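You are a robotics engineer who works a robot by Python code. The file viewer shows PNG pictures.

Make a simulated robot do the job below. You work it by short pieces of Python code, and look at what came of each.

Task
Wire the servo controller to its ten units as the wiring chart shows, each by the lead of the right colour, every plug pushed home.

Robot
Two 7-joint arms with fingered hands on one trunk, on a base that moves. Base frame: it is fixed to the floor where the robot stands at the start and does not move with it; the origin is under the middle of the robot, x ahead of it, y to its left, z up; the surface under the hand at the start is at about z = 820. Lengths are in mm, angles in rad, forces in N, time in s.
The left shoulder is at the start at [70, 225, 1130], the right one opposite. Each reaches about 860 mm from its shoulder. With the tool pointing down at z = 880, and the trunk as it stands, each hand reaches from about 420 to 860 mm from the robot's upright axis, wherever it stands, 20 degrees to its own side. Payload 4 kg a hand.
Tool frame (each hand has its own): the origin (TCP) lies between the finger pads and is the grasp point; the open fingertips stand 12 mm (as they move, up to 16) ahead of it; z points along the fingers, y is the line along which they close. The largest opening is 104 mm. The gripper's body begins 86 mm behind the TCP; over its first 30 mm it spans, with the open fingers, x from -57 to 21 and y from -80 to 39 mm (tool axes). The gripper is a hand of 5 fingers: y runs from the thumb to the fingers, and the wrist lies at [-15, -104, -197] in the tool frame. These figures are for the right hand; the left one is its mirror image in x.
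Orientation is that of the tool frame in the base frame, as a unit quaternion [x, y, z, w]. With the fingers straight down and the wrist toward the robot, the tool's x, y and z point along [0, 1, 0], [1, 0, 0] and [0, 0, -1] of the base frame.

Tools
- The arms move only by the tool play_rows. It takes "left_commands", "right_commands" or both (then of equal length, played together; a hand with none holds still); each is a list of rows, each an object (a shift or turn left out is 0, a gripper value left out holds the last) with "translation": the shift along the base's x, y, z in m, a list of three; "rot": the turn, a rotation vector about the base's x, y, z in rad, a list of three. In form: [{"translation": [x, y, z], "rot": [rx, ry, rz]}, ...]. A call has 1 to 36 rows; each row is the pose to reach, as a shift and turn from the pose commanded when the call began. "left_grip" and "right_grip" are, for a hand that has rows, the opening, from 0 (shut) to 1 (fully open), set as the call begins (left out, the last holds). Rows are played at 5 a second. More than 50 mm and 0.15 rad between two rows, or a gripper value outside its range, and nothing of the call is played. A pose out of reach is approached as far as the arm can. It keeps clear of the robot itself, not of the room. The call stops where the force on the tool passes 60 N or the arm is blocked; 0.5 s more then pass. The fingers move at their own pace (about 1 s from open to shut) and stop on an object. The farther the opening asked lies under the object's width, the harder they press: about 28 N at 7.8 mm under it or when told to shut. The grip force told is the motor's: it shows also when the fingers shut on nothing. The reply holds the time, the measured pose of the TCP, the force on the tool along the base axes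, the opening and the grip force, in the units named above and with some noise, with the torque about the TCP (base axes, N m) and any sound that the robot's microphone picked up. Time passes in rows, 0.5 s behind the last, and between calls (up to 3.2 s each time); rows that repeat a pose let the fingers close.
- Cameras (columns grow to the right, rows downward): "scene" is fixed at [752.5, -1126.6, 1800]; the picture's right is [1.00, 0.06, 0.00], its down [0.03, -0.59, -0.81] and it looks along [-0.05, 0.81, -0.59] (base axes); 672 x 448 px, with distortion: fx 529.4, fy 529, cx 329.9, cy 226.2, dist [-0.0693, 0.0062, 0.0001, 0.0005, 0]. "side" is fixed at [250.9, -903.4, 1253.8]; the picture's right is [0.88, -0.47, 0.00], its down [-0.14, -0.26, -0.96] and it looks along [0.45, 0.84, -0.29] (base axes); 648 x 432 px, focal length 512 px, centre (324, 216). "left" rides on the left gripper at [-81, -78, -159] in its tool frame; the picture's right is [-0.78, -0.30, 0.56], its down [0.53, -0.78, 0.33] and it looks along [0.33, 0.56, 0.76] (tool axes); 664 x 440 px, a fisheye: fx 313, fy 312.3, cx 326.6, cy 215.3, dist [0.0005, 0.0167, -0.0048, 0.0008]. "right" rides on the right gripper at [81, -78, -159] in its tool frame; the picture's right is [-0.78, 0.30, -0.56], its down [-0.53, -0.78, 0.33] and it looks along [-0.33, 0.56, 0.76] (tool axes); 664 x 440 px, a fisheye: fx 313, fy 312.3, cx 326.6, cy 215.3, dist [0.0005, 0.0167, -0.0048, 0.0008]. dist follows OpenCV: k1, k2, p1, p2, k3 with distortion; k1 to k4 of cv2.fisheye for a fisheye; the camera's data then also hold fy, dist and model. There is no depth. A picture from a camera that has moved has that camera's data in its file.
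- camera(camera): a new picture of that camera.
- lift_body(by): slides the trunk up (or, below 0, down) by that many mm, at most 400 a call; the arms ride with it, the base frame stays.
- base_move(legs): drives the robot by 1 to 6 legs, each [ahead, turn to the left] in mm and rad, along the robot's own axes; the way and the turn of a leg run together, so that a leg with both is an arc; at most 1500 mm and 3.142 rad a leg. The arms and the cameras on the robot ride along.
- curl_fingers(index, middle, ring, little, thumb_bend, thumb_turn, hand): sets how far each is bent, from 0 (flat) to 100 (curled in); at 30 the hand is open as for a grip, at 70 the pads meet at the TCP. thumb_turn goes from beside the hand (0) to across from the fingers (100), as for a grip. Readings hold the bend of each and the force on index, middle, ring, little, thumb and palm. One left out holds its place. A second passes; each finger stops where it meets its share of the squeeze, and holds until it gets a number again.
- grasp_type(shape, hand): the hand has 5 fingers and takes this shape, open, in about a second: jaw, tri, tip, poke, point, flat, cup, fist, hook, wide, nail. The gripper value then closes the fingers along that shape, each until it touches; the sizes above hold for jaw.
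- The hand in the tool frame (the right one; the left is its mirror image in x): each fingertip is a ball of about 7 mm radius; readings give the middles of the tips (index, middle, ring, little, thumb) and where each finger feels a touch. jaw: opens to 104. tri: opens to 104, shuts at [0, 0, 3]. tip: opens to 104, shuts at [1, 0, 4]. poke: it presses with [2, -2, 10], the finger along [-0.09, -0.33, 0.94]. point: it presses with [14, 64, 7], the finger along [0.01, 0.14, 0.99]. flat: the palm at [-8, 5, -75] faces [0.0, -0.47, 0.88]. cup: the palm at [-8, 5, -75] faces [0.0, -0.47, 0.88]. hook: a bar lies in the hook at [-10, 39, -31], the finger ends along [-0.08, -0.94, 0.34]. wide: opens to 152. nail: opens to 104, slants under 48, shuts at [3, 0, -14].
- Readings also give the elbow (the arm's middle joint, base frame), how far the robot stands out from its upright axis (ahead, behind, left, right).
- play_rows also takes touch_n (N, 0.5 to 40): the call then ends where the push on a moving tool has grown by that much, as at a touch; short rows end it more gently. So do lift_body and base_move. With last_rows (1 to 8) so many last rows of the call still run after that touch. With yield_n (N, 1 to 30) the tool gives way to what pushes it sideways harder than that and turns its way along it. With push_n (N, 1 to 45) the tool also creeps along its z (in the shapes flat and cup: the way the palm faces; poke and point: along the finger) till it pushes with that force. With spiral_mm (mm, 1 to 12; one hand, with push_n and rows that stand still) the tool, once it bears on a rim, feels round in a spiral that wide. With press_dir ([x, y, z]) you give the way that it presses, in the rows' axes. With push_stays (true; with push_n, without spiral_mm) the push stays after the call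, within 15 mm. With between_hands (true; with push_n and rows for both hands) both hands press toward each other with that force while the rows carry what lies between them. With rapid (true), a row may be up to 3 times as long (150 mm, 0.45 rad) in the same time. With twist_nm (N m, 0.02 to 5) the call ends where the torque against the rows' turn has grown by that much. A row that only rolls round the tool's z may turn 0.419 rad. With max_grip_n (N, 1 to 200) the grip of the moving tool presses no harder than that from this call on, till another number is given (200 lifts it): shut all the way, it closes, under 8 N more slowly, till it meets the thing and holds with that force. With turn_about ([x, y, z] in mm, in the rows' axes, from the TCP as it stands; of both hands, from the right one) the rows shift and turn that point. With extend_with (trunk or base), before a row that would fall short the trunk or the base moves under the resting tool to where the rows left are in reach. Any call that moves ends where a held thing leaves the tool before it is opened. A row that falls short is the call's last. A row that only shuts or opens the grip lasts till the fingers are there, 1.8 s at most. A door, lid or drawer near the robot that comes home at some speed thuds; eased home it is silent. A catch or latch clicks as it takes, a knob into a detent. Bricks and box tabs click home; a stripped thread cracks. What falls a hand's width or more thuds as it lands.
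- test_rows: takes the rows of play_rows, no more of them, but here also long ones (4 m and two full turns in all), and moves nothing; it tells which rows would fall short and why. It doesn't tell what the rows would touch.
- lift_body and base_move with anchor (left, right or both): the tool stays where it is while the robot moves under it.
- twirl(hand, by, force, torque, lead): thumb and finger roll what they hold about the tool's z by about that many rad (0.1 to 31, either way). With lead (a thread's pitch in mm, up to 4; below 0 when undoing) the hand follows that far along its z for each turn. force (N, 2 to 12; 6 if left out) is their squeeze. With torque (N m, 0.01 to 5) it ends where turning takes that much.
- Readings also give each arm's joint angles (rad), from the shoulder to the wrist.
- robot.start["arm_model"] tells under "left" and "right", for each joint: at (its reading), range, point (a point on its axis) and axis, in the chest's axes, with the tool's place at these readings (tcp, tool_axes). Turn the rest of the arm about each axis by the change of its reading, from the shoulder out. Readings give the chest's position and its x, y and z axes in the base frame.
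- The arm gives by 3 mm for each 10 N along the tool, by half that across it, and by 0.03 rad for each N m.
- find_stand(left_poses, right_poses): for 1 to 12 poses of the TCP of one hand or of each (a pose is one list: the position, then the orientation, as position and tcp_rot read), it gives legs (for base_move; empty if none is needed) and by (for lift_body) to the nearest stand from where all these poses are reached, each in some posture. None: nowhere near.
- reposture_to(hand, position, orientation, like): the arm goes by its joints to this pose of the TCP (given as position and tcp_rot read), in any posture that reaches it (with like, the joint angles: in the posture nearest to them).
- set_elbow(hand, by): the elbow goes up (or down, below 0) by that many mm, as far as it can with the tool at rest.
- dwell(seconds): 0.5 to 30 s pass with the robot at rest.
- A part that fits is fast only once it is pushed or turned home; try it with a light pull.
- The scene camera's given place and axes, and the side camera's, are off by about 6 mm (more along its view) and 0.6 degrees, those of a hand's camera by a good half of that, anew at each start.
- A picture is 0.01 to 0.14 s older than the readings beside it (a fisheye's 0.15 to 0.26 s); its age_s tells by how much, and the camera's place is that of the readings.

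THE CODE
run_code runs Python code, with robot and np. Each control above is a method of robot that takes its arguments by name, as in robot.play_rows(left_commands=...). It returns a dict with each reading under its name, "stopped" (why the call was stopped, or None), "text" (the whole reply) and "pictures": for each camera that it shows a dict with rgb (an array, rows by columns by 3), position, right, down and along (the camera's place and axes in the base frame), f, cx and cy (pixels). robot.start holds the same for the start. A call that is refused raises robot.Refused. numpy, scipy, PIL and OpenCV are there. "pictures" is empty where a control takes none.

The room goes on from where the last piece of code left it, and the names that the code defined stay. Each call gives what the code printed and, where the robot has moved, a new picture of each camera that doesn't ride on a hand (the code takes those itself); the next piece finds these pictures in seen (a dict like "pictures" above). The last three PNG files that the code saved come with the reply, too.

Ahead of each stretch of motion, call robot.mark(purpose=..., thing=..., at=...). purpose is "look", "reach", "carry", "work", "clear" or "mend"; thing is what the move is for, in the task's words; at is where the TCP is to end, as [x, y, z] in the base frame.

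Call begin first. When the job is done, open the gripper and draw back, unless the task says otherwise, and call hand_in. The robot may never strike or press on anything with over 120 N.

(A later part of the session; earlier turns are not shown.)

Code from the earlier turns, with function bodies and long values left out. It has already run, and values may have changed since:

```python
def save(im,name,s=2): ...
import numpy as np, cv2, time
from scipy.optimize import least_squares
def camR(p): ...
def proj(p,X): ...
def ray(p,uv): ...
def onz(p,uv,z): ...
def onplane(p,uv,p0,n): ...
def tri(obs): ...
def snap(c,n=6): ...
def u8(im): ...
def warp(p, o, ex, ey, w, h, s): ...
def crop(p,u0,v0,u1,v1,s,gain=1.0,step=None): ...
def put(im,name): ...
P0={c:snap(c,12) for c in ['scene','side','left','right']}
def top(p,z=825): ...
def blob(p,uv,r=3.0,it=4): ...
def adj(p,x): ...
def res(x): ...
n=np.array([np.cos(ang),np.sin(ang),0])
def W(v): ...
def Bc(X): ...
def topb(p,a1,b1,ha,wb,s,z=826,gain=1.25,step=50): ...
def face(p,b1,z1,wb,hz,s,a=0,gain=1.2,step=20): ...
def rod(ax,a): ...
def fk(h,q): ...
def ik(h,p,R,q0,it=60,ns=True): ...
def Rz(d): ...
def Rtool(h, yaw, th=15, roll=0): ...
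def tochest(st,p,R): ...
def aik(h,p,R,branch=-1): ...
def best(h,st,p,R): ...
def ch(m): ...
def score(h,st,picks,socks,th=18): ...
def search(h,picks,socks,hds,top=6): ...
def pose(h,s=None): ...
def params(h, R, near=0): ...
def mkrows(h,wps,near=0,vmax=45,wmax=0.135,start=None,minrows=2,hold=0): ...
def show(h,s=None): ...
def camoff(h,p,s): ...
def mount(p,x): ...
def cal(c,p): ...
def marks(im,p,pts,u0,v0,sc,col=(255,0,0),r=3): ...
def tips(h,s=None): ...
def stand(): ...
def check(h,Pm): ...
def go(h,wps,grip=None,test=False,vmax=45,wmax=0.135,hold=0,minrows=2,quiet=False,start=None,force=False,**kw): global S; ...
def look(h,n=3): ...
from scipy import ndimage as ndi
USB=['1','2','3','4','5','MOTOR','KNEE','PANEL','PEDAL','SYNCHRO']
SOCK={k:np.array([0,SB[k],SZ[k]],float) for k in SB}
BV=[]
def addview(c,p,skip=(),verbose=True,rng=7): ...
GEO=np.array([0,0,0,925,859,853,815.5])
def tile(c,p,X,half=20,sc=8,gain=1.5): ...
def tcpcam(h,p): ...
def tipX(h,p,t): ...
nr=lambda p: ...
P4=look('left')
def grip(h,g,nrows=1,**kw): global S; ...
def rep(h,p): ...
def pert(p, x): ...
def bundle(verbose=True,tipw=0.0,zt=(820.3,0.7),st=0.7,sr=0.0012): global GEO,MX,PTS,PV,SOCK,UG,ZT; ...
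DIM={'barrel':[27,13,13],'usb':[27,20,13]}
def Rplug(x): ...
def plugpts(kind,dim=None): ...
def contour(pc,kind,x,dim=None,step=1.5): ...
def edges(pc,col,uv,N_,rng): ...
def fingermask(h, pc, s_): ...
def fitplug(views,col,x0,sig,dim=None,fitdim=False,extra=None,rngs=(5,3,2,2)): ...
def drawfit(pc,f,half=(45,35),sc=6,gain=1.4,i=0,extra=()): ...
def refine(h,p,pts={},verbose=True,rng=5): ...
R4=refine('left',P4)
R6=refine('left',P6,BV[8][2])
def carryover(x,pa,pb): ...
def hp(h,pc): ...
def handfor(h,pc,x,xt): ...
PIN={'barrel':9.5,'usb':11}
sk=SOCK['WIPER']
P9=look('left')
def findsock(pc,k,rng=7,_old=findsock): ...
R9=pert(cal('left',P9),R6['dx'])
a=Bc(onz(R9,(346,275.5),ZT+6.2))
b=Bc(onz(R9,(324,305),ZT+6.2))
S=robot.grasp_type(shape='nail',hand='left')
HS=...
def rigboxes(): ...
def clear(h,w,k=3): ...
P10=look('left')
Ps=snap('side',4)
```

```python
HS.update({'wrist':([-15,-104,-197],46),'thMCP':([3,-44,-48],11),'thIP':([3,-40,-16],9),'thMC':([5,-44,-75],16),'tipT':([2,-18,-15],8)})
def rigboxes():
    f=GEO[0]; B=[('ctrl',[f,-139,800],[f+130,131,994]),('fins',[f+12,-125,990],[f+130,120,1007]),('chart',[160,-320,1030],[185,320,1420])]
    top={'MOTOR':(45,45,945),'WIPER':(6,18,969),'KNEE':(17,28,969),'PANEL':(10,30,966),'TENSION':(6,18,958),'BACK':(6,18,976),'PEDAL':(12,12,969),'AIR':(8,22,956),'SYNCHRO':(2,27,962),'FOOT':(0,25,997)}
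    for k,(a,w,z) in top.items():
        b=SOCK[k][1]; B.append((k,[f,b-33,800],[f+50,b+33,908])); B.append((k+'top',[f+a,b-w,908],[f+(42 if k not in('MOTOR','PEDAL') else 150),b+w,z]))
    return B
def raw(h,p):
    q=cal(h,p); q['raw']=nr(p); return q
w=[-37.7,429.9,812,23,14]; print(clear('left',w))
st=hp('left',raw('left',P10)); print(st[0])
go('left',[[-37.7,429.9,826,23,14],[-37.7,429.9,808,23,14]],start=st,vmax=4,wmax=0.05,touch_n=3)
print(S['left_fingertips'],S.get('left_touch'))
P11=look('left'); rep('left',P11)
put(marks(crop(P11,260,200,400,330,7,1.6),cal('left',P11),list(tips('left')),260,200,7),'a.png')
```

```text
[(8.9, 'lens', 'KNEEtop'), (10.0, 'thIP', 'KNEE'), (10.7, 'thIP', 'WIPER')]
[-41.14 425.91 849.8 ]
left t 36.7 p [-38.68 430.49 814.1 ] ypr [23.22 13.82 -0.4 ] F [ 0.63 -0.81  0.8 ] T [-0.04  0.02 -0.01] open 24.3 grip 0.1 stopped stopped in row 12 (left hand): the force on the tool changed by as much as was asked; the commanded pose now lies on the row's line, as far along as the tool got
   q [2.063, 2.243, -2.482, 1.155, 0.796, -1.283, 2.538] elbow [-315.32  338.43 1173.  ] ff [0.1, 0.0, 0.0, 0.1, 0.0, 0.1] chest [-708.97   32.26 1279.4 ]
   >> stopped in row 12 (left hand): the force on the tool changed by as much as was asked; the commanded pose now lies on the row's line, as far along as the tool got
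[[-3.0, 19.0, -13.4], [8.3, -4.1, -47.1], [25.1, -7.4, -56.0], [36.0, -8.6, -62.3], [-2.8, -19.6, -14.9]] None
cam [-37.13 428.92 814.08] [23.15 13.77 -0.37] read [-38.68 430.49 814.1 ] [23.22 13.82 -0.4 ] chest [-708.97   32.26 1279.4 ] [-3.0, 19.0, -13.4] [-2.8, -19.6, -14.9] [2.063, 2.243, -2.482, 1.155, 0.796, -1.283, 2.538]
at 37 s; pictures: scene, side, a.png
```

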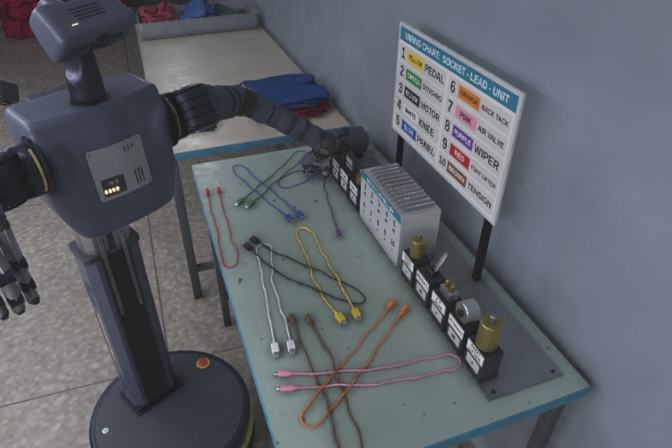

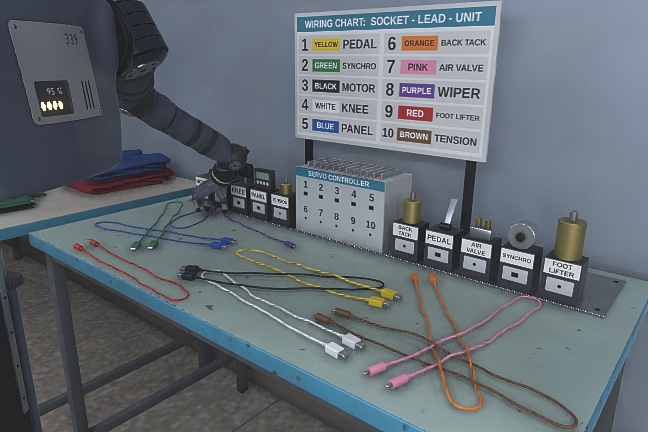

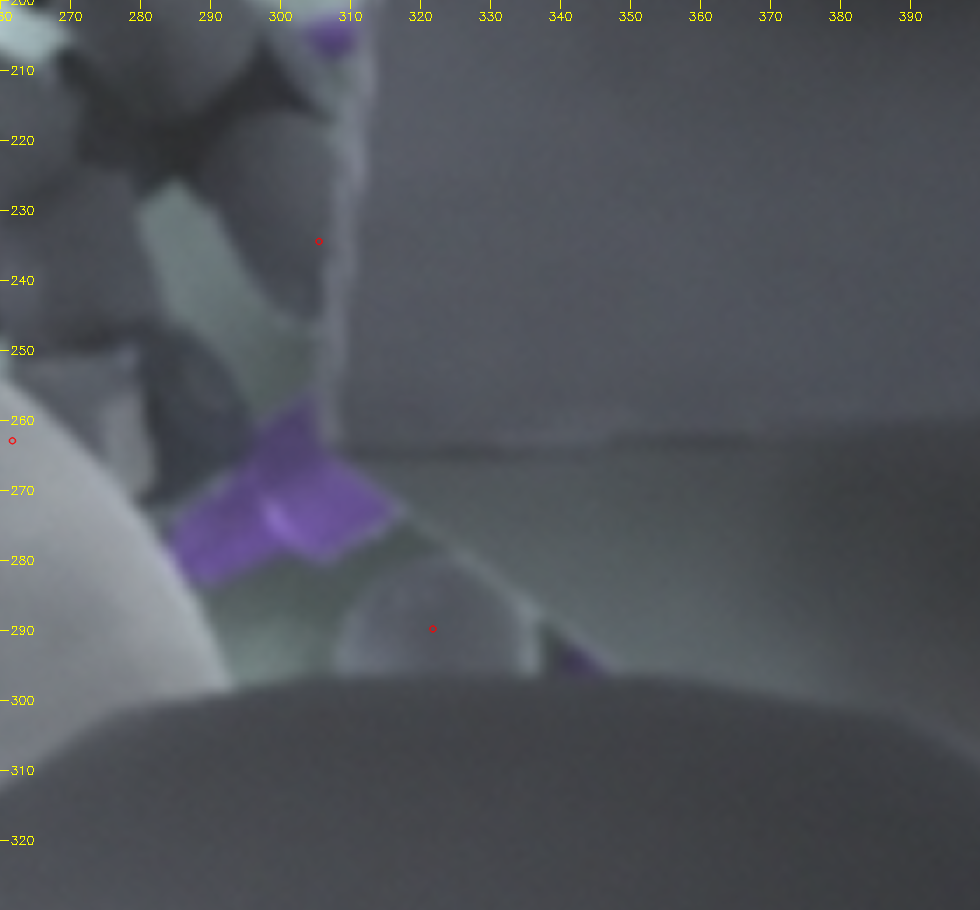

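```python
grip('left',0.0,nrows=1,max_grip_n=6,push_n=3)
P12=look('left'); rep('left',P12)
put(marks(crop(P12,260,200,400,330,7,1.6),cal('left',P12),list(tips('left')),260,200,7),'a.png')
```

```text
left t 38.6 p [-38.83 430.66 813.8 ] ypr [23.24 13.76 -0.25] F [ 0.33 -0.25  2.  ] T [0.   0.03 0.  ] open 7.5 grip 6.0 stopped None
   q [2.066, 2.243, -2.484, 1.154, 0.794, -1.283, 2.538] elbow [-314.4   338.04 1174.3 ] ff [8.4, 0.1, 0.0, 0.0, 7.1, 0.0] chest [-709.1    32.21 1279.4 ]
   tips [-4.3, 8.6, -14.2] [-2.6, -12.7, -15.4] [[-3.1, 5.4, -11.9], None, None, None, [-2.1, -8.3, -13.5]]
cam [-37.39 429.12 813.72] [23.18 13.77 -0.27] read [-38.83 430.66 813.8 ] [23.24 13.76 -0.25] chest [-709.1    32.21 1279.4 ] [-4.3, 8.6, -14.2] [-2.6, -12.7, -15.4] [2.066, 2.243, -2.484, 1.154, 0.794, -1.283, 2.538]
at 39 s; pictures: scene, side, a.png
```

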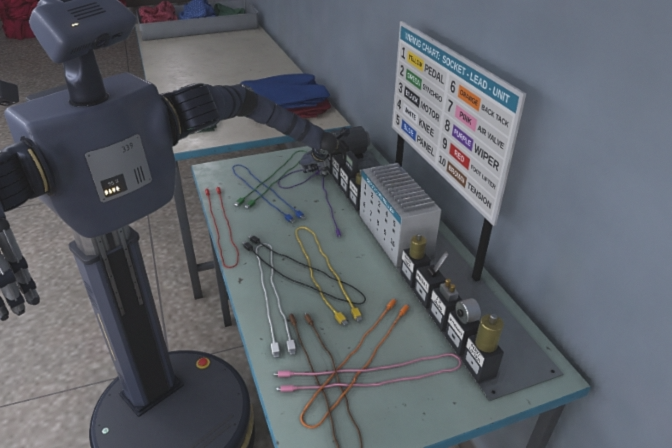

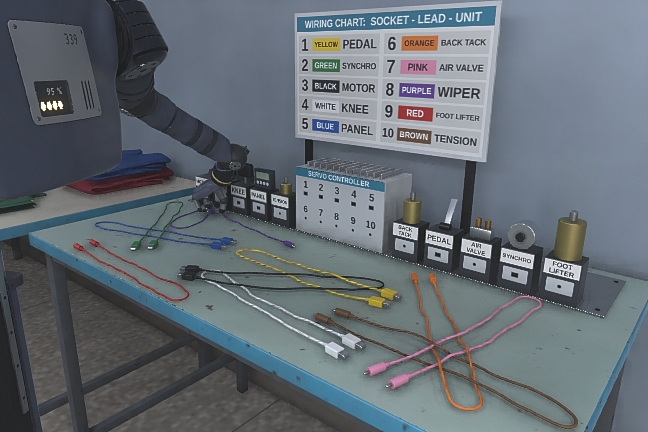

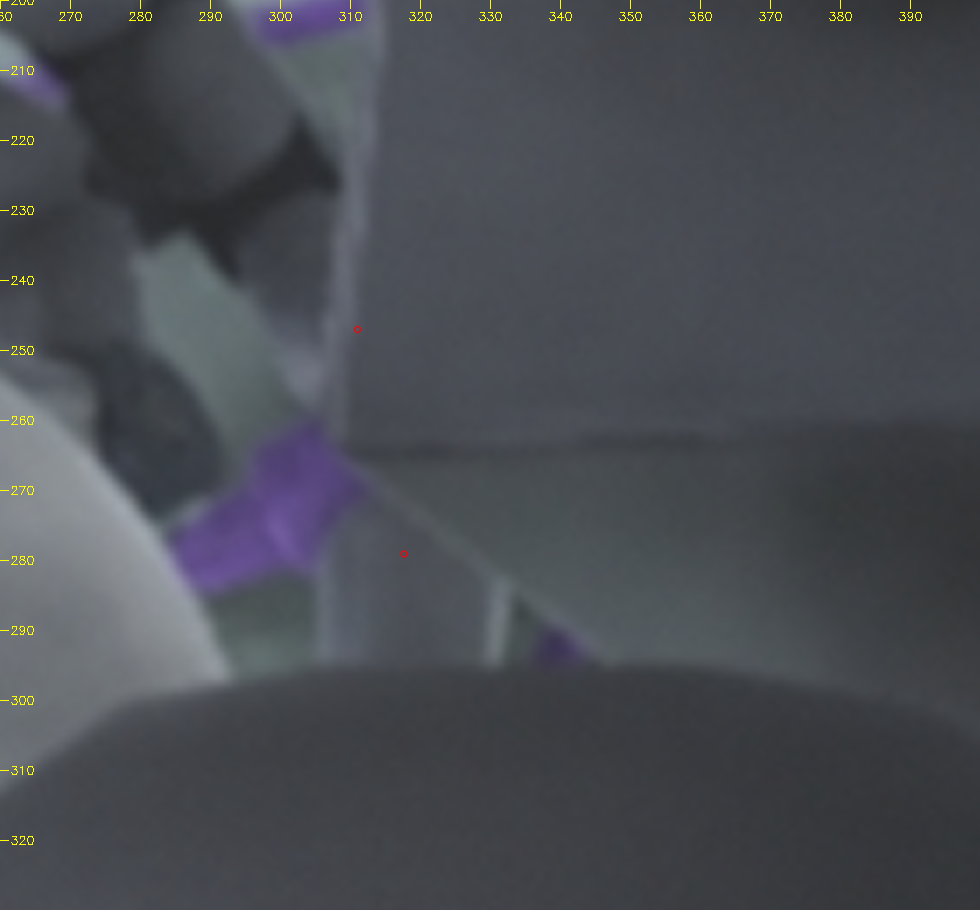

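```python
grip('left',0.0,nrows=2,max_grip_n=200,push_n=3)
P13=look('left'); rep('left',P13)
put(marks(crop(P13,260,200,400,330,7,1.6),cal('left',P13),list(tips('left')),260,200,7),'a.png')
```

```text
left t 39.5 p [-39.53 429.77 813.2 ] ypr [23.1  13.78 -0.49] F [-0.17  0.62  2.6 ] T [0.03 0.01 0.  ] open 6.0 grip 27.4 stopped None
   q [2.066, 2.243, -2.485, 1.154, 0.794, -1.283, 2.538] elbow [-314.4   338.04 1174.3 ] ff [25.7, 0.0, 0.1, 0.0, 25.0, 0.0] chest [-709.18   32.03 1279.4 ]
   tips [-3.8, 8.2, -14.3] [-1.8, -12.0, -16.5] [[-4.0, 5.0, -14.2], None, None, None, [-2.1, -7.5, -15.0]]
cam [-37.92 431.14 812.71] [23.19 13.8  -0.26] read [-39.53 429.77 813.2 ] [23.1  13.78 -0.49] chest [-709.18   32.03 1279.4 ] [-3.8, 8.2, -14.3] [-1.8, -12.0, -16.5] [2.066, 2.243, -2.485, 1.154, 0.794, -1.283, 2.538]
at 39 s; pictures: scene, side, a.png
```

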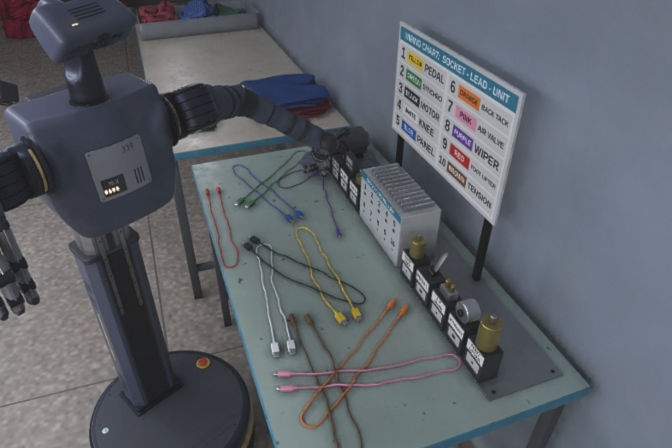

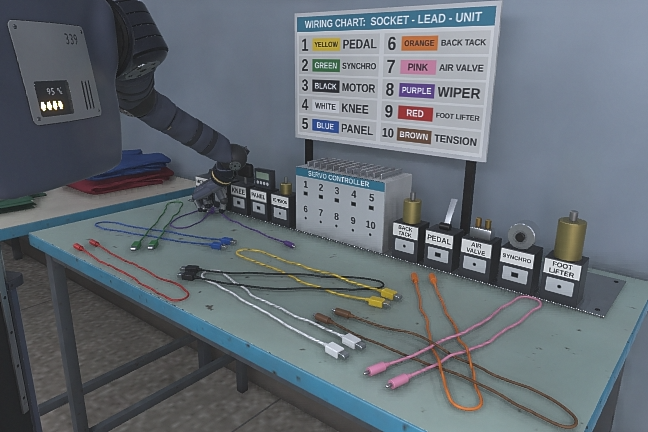

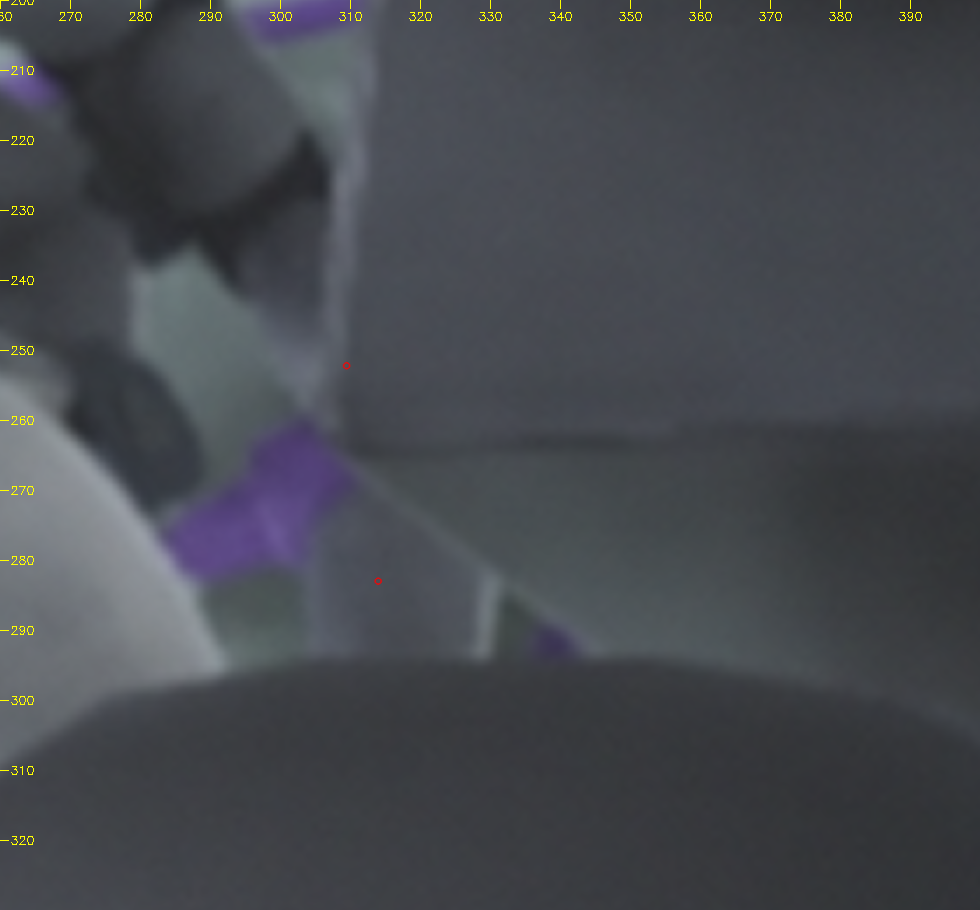

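```python
robot.mark(purpose='carry',thing='purple plug to the WIPER socket',at=W([-24,434,846]).tolist())
go('left',[[-43,429.5,828,21,14],[-88,434,846,0,14]],vmax=14,wmax=0.08,hold=3)
print(S['left_fingertips'],S.get('left_touch'))
P14=look('left'); rep('left',P14); Ps=snap('side',5); Pc=snap('scene',5)
put(marks(crop(P14,250,60,520,400,3.2,1.5),cal('left',P14),[W(PTS[k]) for k in ['WIPER','MOTOR','KNEE']+list(BV[8][2])],250,60,3.2),'a.png')
put(marks(crop(P14,270,210,400,310,8,1.6),cal('left',P14),list(tips('left')),270,210,8),'b.png')
put(np.hstack([crop(Ps,175,175,230,220,12,1.5),crop(Pc,285,140,335,185,12,1.6)]),'c.png')
```

```text
left t 41.7 p [-87.63 433.66 843.5 ] ypr [ 0.05 14.01  0.31] F [-0.4  0.6 -0.5] T [-0.02 -0.    0.02] open 5.1 grip 28.0 stopped None
   q [1.754, 2.461, -2.344, 1.553, 0.599, -1.082, 2.414] elbow [-391.89  385.04 1221.1 ] ff [25.0, 0.0, 0.0, 0.0, 24.7, 0.0] chest [-708.67   32.46 1279.7 ]
[[-3.8, 8.2, -14.3], [8.2, -2.0, -58.5], [24.9, -4.2, -64.8], [36.1, -5.5, -70.2], [-1.8, -12.0, -16.5]] [[-3.9, 5.1, -14.6], None, None, None, [-1.8, -7.5, -13.9]]
cam [-87.2  433.07 843.27] [-0.01 14.    0.25] read [-87.63 433.66 843.5 ] [ 0.05 14.01  0.31] chest [-708.67   32.46 1279.7 ] [-3.8, 8.2, -14.3] [-1.8, -12.0, -16.5] [1.754, 2.461, -2.344, 1.553, 0.599, -1.082, 2.414]
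at 42 s; pictures: scene, side, a.png, b.png, c.png
```

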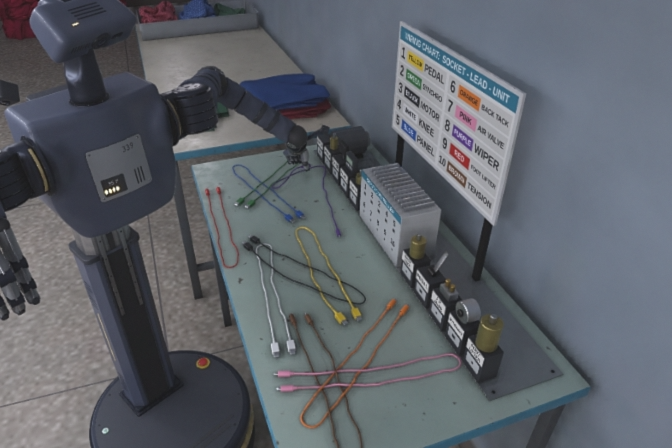

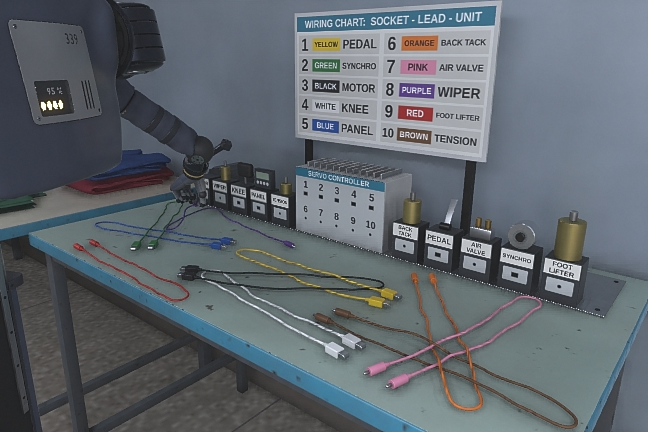

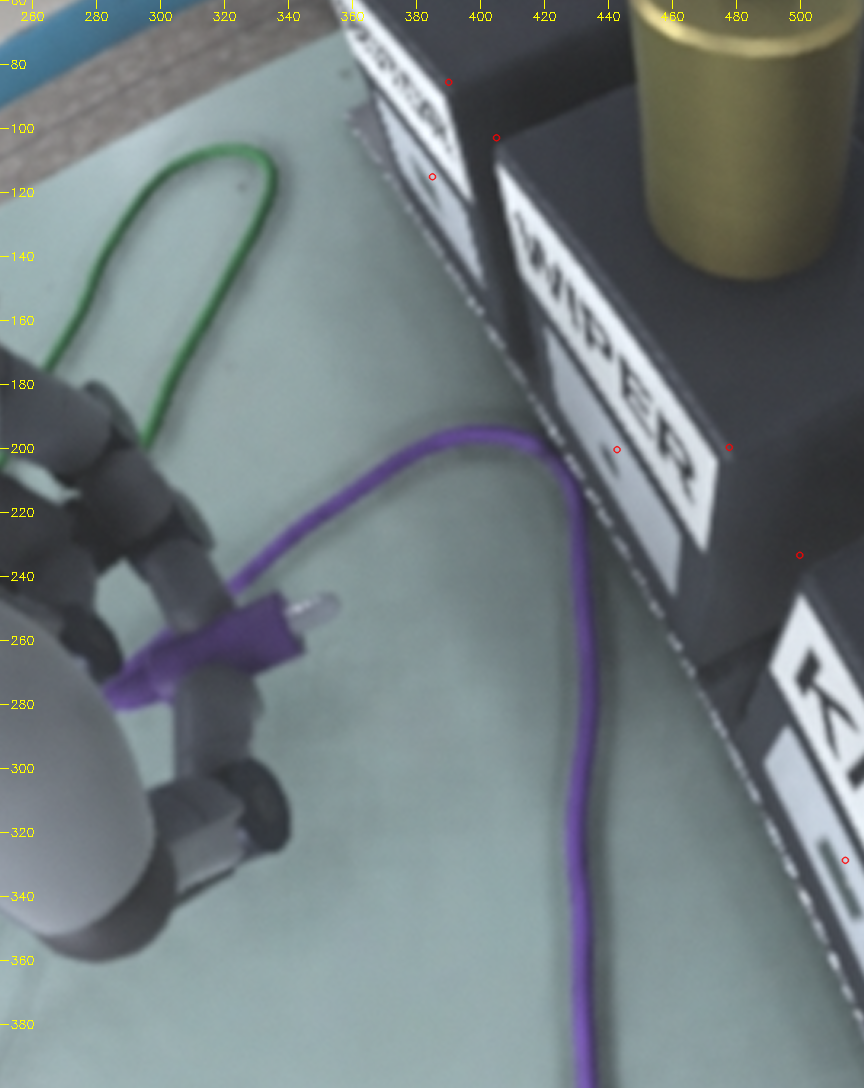

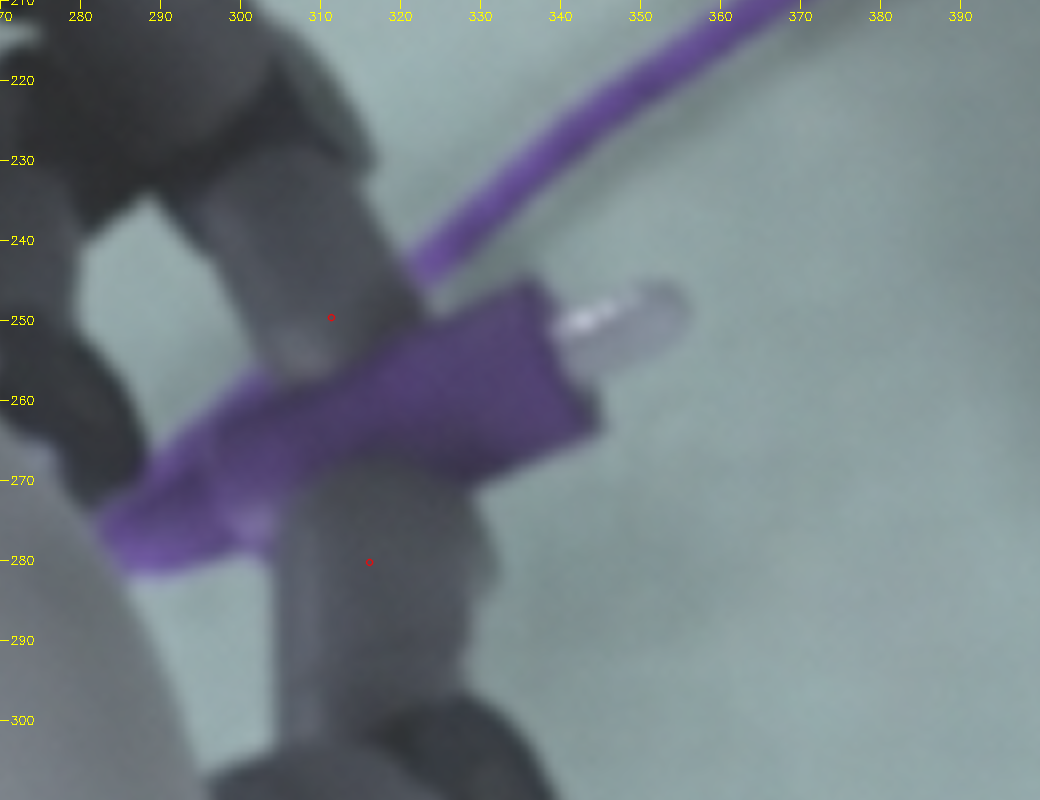

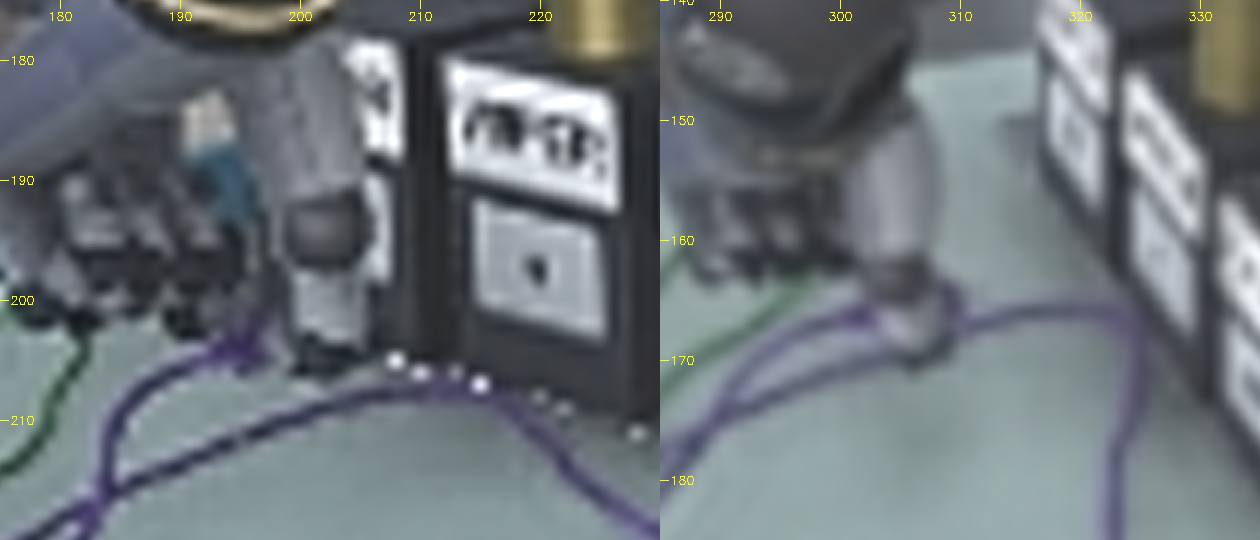

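```python
pc=cal('left',P14)
for k in ['MOTOR','WIPER','KNEE']: print(k,findsock(pc,k,9))
put(np.hstack([face(pc,SOCK[k][1]+45,915,90,100,4.5,a=GEO[0],gain=1.2,step=10) for k in ['MOTOR','WIPER','KNEE']]),'a.png')
put(np.hstack([face(R4,SOCK[k][1]+45,915,90,100,4.5,a=GEO[0],gain=1.2,step=10) for k in ['PANEL','TENSION','BACK']]),'b.png')
```

```text
MOTOR None
WIPER None
KNEE (array([512.21, 334.67]), (np.float64(-2.2895051920631837), np.float64(-9.163223104091129)), np.float32(0.5341884), np.float32(0.07650659))
at 42 s; pictures: a.png, b.png
```

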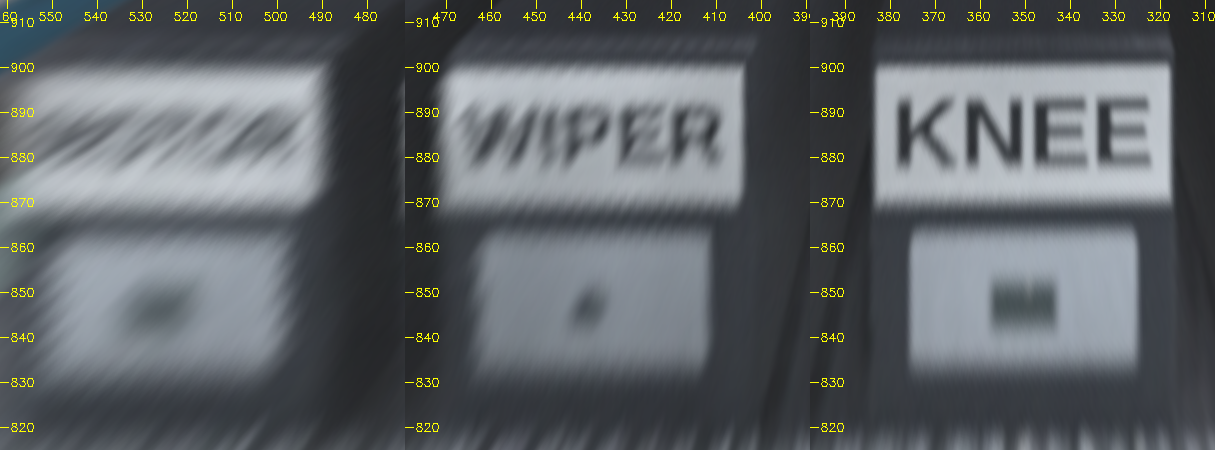

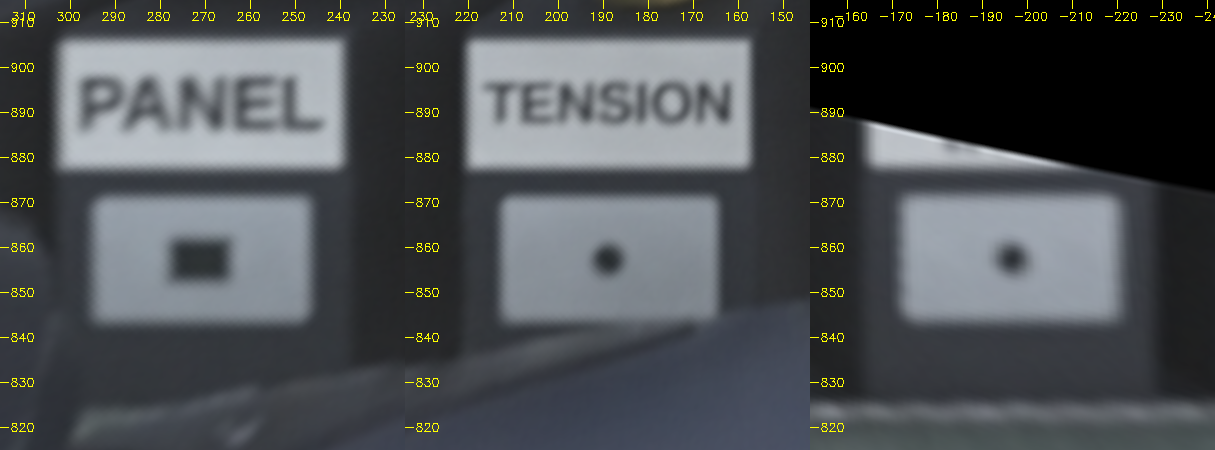

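```python
def facefeat():
    P_,N_,G_=[],[],[]
    def rect(c,hw,hh,sgn,tag,st=4,sides='lrtb'):
        for sd,(d,e,h1,h2) in dict(l=([0,1,0],[0,0,1],hw,hh),r=([0,-1,0],[0,0,1],hw,hh),t=([0,0,1],[0,1,0],hh,hw),b=([0,0,-1],[0,1,0],hh,hw)).items():
            if sd not in sides: continue
            m=max(1,int((2*h2-5)/st))
            for s_ in ((np.arange(m)+.5)/m*2-1)*(h2-2.5):
                P_.append(c+np.array(d)*h1+np.array(e)*s_); N_.append(np.array(d,float)); G_.append((tag,sgn))
    for k,c in SOCK.items():
        if not k.isdigit():
            rect(c,24.25,14.3,1,k); rect(c+[0,0,34.4],31.5,14.35,1,k)
        if k in DONE: continue
        if k in USB: rect(c,6.65,4.75,-1,k,2)
        else:
            for t in np.arange(8)*np.pi/4: d=np.array([0,np.cos(t),np.sin(t)]); P_.append(c+d*3.3); N_.append(d); G_.append((k,-1))
    c=SOCK['3'].copy()
    rect(c+[0,0,CT[0]],CT[1],0.01,1,'ctrl',6,'t')
    for sgn in (1,-1):
        for z in np.arange(835,965,6): P_.append(np.array([c[0],c[1]+sgn*CT[1],z])); N_.append(np.array([0,sgn,0.])); G_.append(('ctrl',1))
    return np.array(P_),np.array(N_),G_
DONE=set(); CT=[43.0,133.5]
def handmask(h,shape=(440,664)):
    m=np.zeros(shape,np.uint8); pts=np.array([[0,275],[95,268],[165,190],[228,150],[255,160],[305,195],[330,225],[365,235],[372,270],[352,330],[305,358],[260,362],[215,330],[195,380],[165,440],[0,440]])
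    if h=='right': pts[:,0]=654-pts[:,0]; pts[pts[:,0]>650,0]=664
    cv2.fillPoly(m,[pts],1); yy,xx=np.mgrid[:440,:664]; m[np.hypot(xx-327,yy-215)>345]=1
    return m
def refine(h,p,verbose=True,x0=None,maxd=420,draw=None):
    pc=cal(h,p); P_,N_,G_=facefeat(); sg=np.array([g[1] for g in G_]); tag=np.array([g[0] for g in G_]); hm=handmask(h)
    g=p['rgb'].astype(np.float32)@np.array([.5,.3,.2],np.float32); x=np.zeros(6) if x0 is None else np.array(x0,float)
    def meas(x,rng):
        q=pert(pc,x); X=W(P_); uv=proj(q,X); T_=np.cross(N_,[1,0,0]); tv=proj(q,W(P_+T_*.5))-uv; nn=np.stack([tv[:,1],-tv[:,0]],1); nn/=np.linalg.norm(nn,axis=1)[:,None]+1e-9
        dv=proj(q,W(P_+N_))-uv; sc=(dv*nn).sum(1); nn*=np.sign(sc)[:,None]; sc=abs(sc)
        v=X-q['position']; dist=np.linalg.norm(v,axis=1)
        ok=(uv[:,0]>5)&(uv[:,0]<658)&(uv[:,1]>5)&(uv[:,1]<434)&(dist<maxd)&(v@n/dist>0.08)&(v@q['along']>0)&(sc*np.where(sg<0,6.6,5.7)>1.6)
        ii=np.clip(np.round(uv).astype(int),0,[663,439]); ok&=hm[ii[:,1],ii[:,0]]==0
        idx=np.where(ok)[0]; s_=np.arange(-rng-1,rng+1.01,.25); Q=(uv[idx,None]+nn[idx,None]*s_[None,:,None]).astype(np.float32)
        if not len(idx): return idx,np.zeros((0,2)),np.zeros((0,2)),np.zeros(0)
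        pr=cv2.remap(g,Q[...,0],Q[...,1],cv2.INTER_CUBIC); gr=-np.gradient(ndi.gaussian_filter1d(pr,1.5,axis=1),.25,axis=1)*sg[idx,None]
        off=np.zeros(len(idx));st=off.copy()
        for j,a in enumerate(gr):
            i=4+np.argmax(a[4:-4]*np.exp(-.5*(s_[4:-4]/rng)**2)); w=np.clip(a-.5*a[i],0,None)*(abs(s_-s_[i])<=1.5); off[j]=(w*s_).sum()/max(w.sum(),1e-6); st[j]=a[i]
        k=st>5; return idx[k],(uv[idx]+nn[idx]*off[:,None])[k],nn[idx][k],st[k]
    if x0 is None:   # coarse search along the face normal and the row
        bestv=-1
        for da in np.arange(-3,3.1,.75):
            for db in (-2,0,2):
                y=np.r_[da,db,0,0,0,0]; i_,T,nn,st=meas(y,1); val=np.minimum(st,30).sum()*(1-0.004*(da*da+db*db))
                if val>bestv: bestv=val;x=y
    for rng in (3,2,1.5,1.5):
        idx,T,nn,st=meas(x,rng)
        if len(idx)<8: print('few edges',len(idx)); q=pert(pc,np.zeros(6)); q['raw']=nr(p); q['dx']=np.zeros(6); return q
        def r0(y): return ((proj(pert(pc,y[:6]),W(P_[idx]))-T)*nn).sum(1)+y[6]*(sg[idx]>0)+y[7]*(sg[idx]<0)
        def rs(y):
            r=r0(y)/0.45; return np.r_[np.sign(r)*np.sqrt(2*np.log1p(r*r/2)),y[:3]/1.2,y[3:6]/0.0018,y[6:]/0.5]
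        sol=least_squares(rs,np.r_[x,0,0],x_scale=[1,1,1,.001,.001,.001,1,1]); x=sol.x[:6]
    q=pert(pc,x); q['raw']=nr(p); q['dx']=x; q['edges']=(idx,T,nn,P_[idx],sg[idx],tag[idx]); cov=np.linalg.inv(sol.jac.T@sol.jac)
    if verbose: print('refine n',len(idx),sorted(set(tag[idx].tolist())),x[:3],np.degrees(x[3:]),'sd',np.sqrt(np.diag(cov))[:3],'med',round(float(np.median(abs(r0(sol.x)))),2),'bias',sol.x[6:])
    return q
R4n=refine('left',P4); R14=refine('left',P14)
put(np.vstack([np.hstack([face(R14,SOCK[k][1]+45,915,90,100,4,a=GEO[0],gain=1.2,step=10) for k in ['MOTOR','WIPER','KNEE']]),face(R4n,150,1010,360,200,3,a=GEO[0],gain=1.2,step=10)]),'a.png')
def pinch(h,pc,s_=None):
    s_=s_ or S; p,R=hp(h,pc); T=np.array(s_[h+'_fingertips']); return p+R@((T[0]+T[4])/2)
def fingermask(h,pc,s_):
    m=np.zeros(pc['rgb'].shape[:2],np.uint8); q,R=tcpcam(h,pc['raw']); pr=cal(h,pc['raw']); T=np.array(s_[h+'_fingertips']); nail=s_[h+'_shape']=='nail'
    L=[(T[0],[0,17,-7],9,9.5),(T[4],[0,-22,0],9.5,10)] if nail else [(T[0],[0,9,-16],8.5,9.5),(T[4],[0,-10,-16],9.5,11),(T[4]+[0,-10,-16],[0,-18,-30],11,13)]
    if s_[h+'_shape']=='tri': L.append((T[1],[0,9,-16],8.5,9.5))
    for t,e,r0,r1 in L:
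        for f in np.linspace(0,1,6):
            X=q+R@(t+f*np.array(e)); uv=proj(pr,X); cv2.circle(m,(int(round(uv[0])),int(round(uv[1]))),int((r0+(r1-r0)*f)*313/np.linalg.norm(X-pr['position'])),1,-1)
    return m
pp=pinch('left',R14); print('pinch',pp)
fa=fitplug([(R14,fingermask('left',R14,S),1)],'purple',np.r_[pp+[16,0,-2],0,0,0],[4,4,4,10,10,.01]); print(fa['x'],fa['sd'],fa['rms'],fa['n'])
fb=fitplug([(R14,fingermask('left',R14,S),1)],'purple',np.r_[pp+[16,0,-2],0,0,0],[4,4,.1,10,.1,.01]); print(fb['x'],fb['sd'],fb['rms'],fb['n'])
def ring(im,pc,f,half=(45,35),sc=6):
    x=f['x']; c=proj(pc,W(x[:3]+Rplug(x)@[-8,0,0])); u0,v0=int(c[0])-half[0],int(c[1])-half[1]
    M=plugpts(f['kind'],list(f['dim'])); M=M[M[:,0]==0]
    if f['kind']=='usb': M=M[[0,1,3,2]]
    cv2.polylines(im,[np.round((proj(pc,W(x[:3]+M@Rplug(x).T))-[u0,v0])*sc*16).astype(np.int32)],True,(255,255,0),1,cv2.LINE_AA,4); return im
put(np.vstack([np.hstack([ring(drawfit(R14,f,gain=2),R14,f),drawfit(cal('side',Ps),f,(18,14),15,1.5,None)]) for f in (fa,fb)]),'b.png')
```

```text
refine n 327 ['1', '10', '2', '3', '6', '7', '8', '9', 'BACK', 'KNEE', 'PANEL', 'PEDAL', 'TENSION', 'ctrl'] [ 1.26 -0.3  -0.9 ] [-0.01  0.16 -0.1 ] sd [0.21 0.15 0.28] med 0.17 bias [-0.02 -0.29]
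refine n 221 ['KNEE', 'MOTOR', 'PANEL', 'WIPER'] [ 1.37  2.06 -0.47] [ 0.03 -0.19 -0.08] sd [0.15 0.24 0.2 ] med 0.11 bias [-0.08  0.16]
pinch [-86.22 433.28 858.3 ]
[-69.98 433.36 856.59   1.73 -12.1    0.  ] [0.3  0.49 1.   1.14 1.87 0.01] 0.4664785220709021 34
[-71.13 433.49 856.31  -4.93  -0.     0.  ] [0.13 0.11 0.1  0.57 0.1  0.01] 0.6458357998666953 31
at 42 s; pictures: a.png, b.png
```

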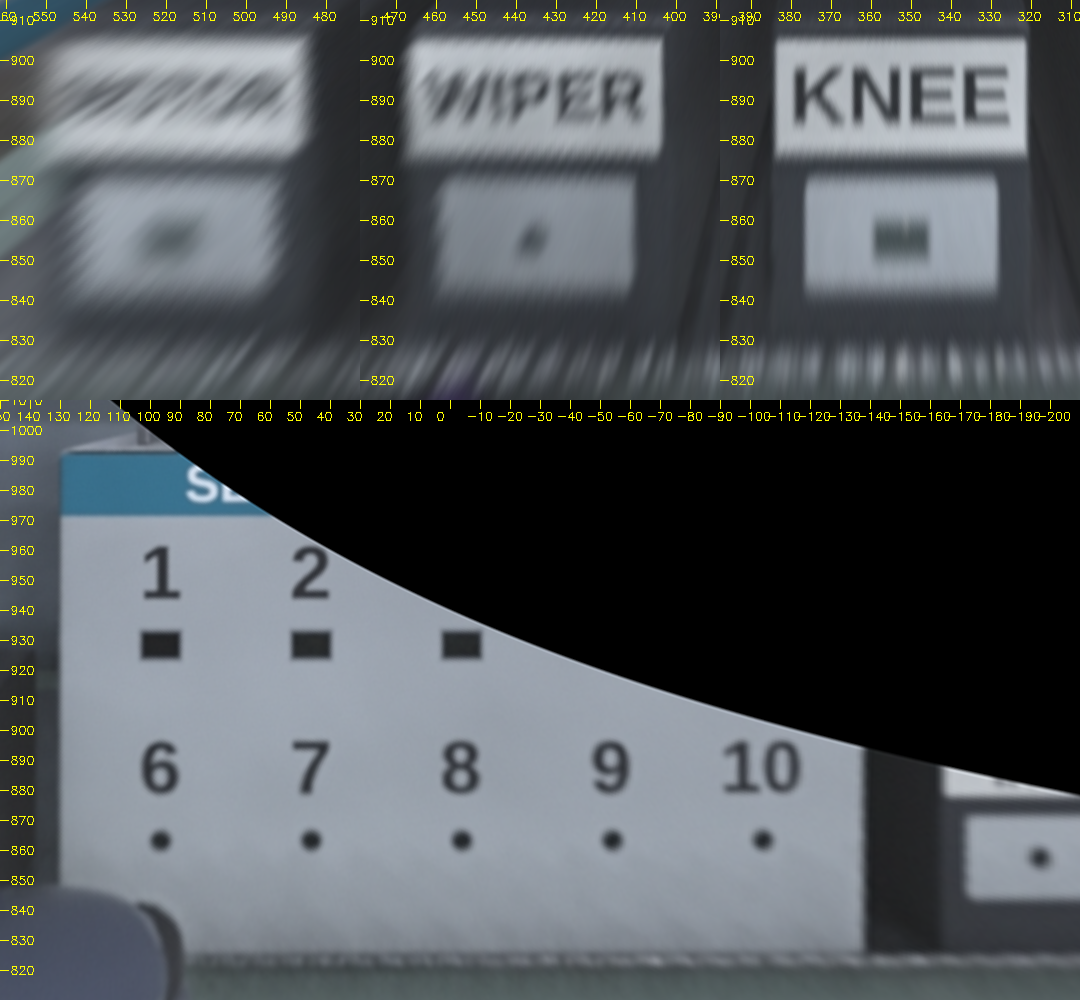

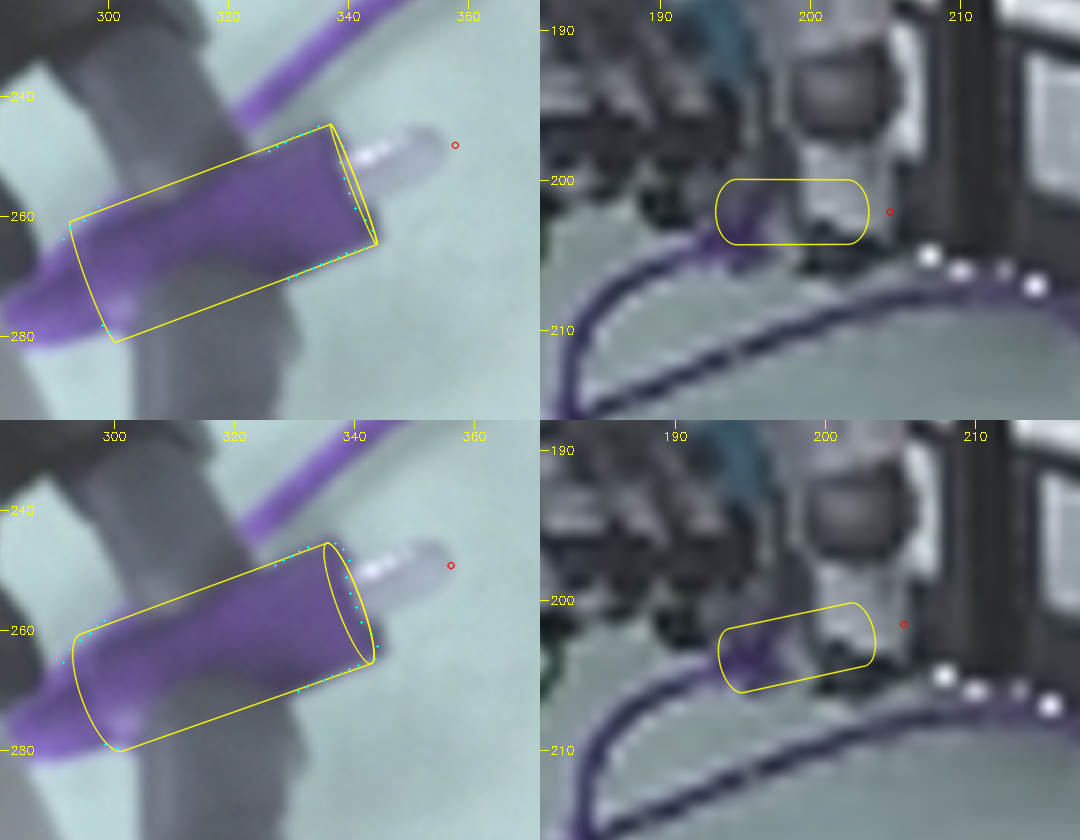

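```python
def contour(pc,kind,x,dim=None,step=1.5,_old=contour):
    P_,N_,hull=_old(pc,kind,x,dim,step); R=Rplug(x); uv=proj(pc,W(x[:3]+P_@R.T)); L=(dim or DIM[kind])[0]
    ppm=np.linalg.norm(proj(pc,W(x[:3])+camR(pc)[0])-proj(pc,W(x[:3])))
    keep=np.ones(len(P_),bool)
    def near(pts,r):
        q=proj(pc,W(x[:3]+np.array(pts)@R.T)); return np.linalg.norm(uv[:,None]-q[None],axis=2).min(1)<r*ppm
    fr=P_[:,0]>-0.5; re=P_[:,0]<-L+0.5
    if kind=='barrel': keep&=~(fr&near([[a,0,0] for a in range(0,10)],3.6))
    else: keep&=~(fr&near([[a,b,c] for a in range(0,11,2) for b in range(-6,7,2) for c in(-4,0,4)],1.5))
    keep&=~(re&near([[-L-a,0,0] for a in range(0,12)],5.2))
    keep&=P_[:,0]>XMIN[0]
    return P_[keep],N_[keep],hull
XMIN=[-15]
def pivot(pp,off,sd=(1.0,1.0)):
    def ex(y):
        d=Rplug(y).T@(pp-y[:3]); return np.array([d[1]/sd[0],(d[2]-off)/sd[1]])
    return ex
DIMb=list(DIM['barrel'])
fb=fitplug([(R14,fingermask('left',R14,S),1)],'purple',np.r_[pp+[16,0,-2],-1,0,0],[4,4,4,10,2,.01],extra=pivot(pp,2.0)); print(fb['x'],fb['sd'],fb['rms'],fb['n'],Rplug(fb['x']).T@(pp-fb['x'][:3]))
put(np.hstack([ring(drawfit(R14,fb,(40,30),9,gain=1.8),R14,fb,(40,30),9),drawfit(cal('side',Ps),fb,(18,18),15,1.5,None)]),'b.png')
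```

```text
[-70.51 433.42 856.57  -3.53  -0.02   0.  ] [0.19 0.47 0.91 1.7  1.86 0.01] 0.31518694873872016 20 [-15.67  -1.11   1.72]
at 42 s; pictures: b.png
```

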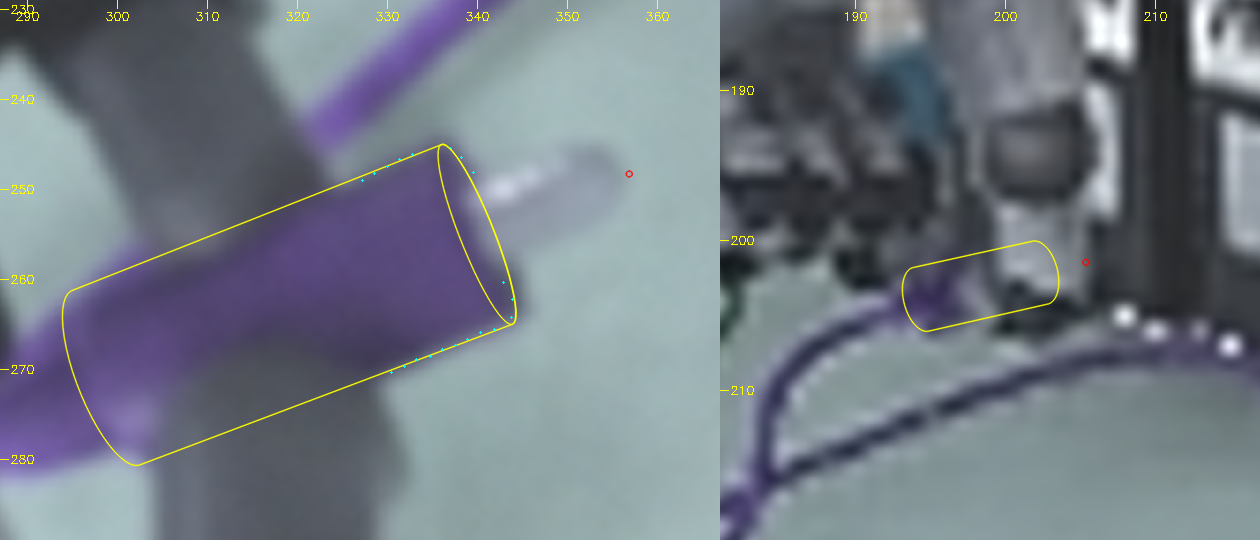

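```python
PIN['barrel']=9.7
x14=fb['x'].copy(); x14[1]+=0.2; x14[3]=-1.5; x14[4]=0
w=handfor('left',R14,x14,[sk[0]-13,sk[1],sk[2],0,0,0]); print(hp('left',R14)[0],w,clear('left',w+[13,0,0,0,0,0]))
go('left',[w],start=hp('left',R14),vmax=14,wmax=0.06,hold=3)
P15=look('left'); rep('left',P15)
R15=pert(cal('left',P15),R14['dx']); R15['raw']=nr(P15)
ZU=907.8
put(np.vstack([topb(q,60,570,90,270,4.5,ZU,2.0,20) for q in (R14,R15)]),'a.png')
f15=fitplug([(R15,fingermask('left',R15,S),1)],'purple',carryover(fb['x'],R14,R15),[4,4,.1,10,.1,.01]); print(carryover(fb['x'],R14,R15),f15['x'],f15['rms'],f15['n'])
put(ring(drawfit(R15,f15,(40,30),9,gain=1.8),R15,f15,(40,30),9),'b.png')
```

```text
[-85.16 435.26 842.69] [-33.13 435.46 843.43   1.41  14.19   0.28] [(7.1, 'thIP', 'WIPER'), (8.3, 'tipT', 'WIPER'), (8.7, 'thIP', 'KNEE')]
left t 43.6 p [-34.57 432.76 843.1 ] ypr [ 1.58 14.15  0.21] F [0.29 0.42 0.8 ] T [-0.01  0.    0.01] open 5.1 grip 27.8 stopped None
   q [1.845, 2.332, -2.353, 1.363, 0.688, -1.089, 2.344] elbow [-344.63  363.03 1207.1 ] ff [25.1, 0.1, 0.0, 0.0, 24.5, 0.1] chest [-708.71   32.37 1279.7 ]
cam [-33.53 433.53 844.2 ] [ 1.67 14.05  0.23] read [-34.57 432.76 843.1 ] [ 1.58 14.15  0.21] chest [-708.71   32.37 1279.7 ] [-3.8, 8.2, -14.3] [-1.8, -12.0, -16.5] [1.845, 2.332, -2.353, 1.363, 0.688, -1.089, 2.344]
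[-16.82 434.31 857.5   -1.86   0.02  -0.03] [-16.31 434.31 857.51  -0.85   0.03  -0.03] 0.16310813978194894 21
at 44 s; pictures: scene, side, a.png, b.png
```

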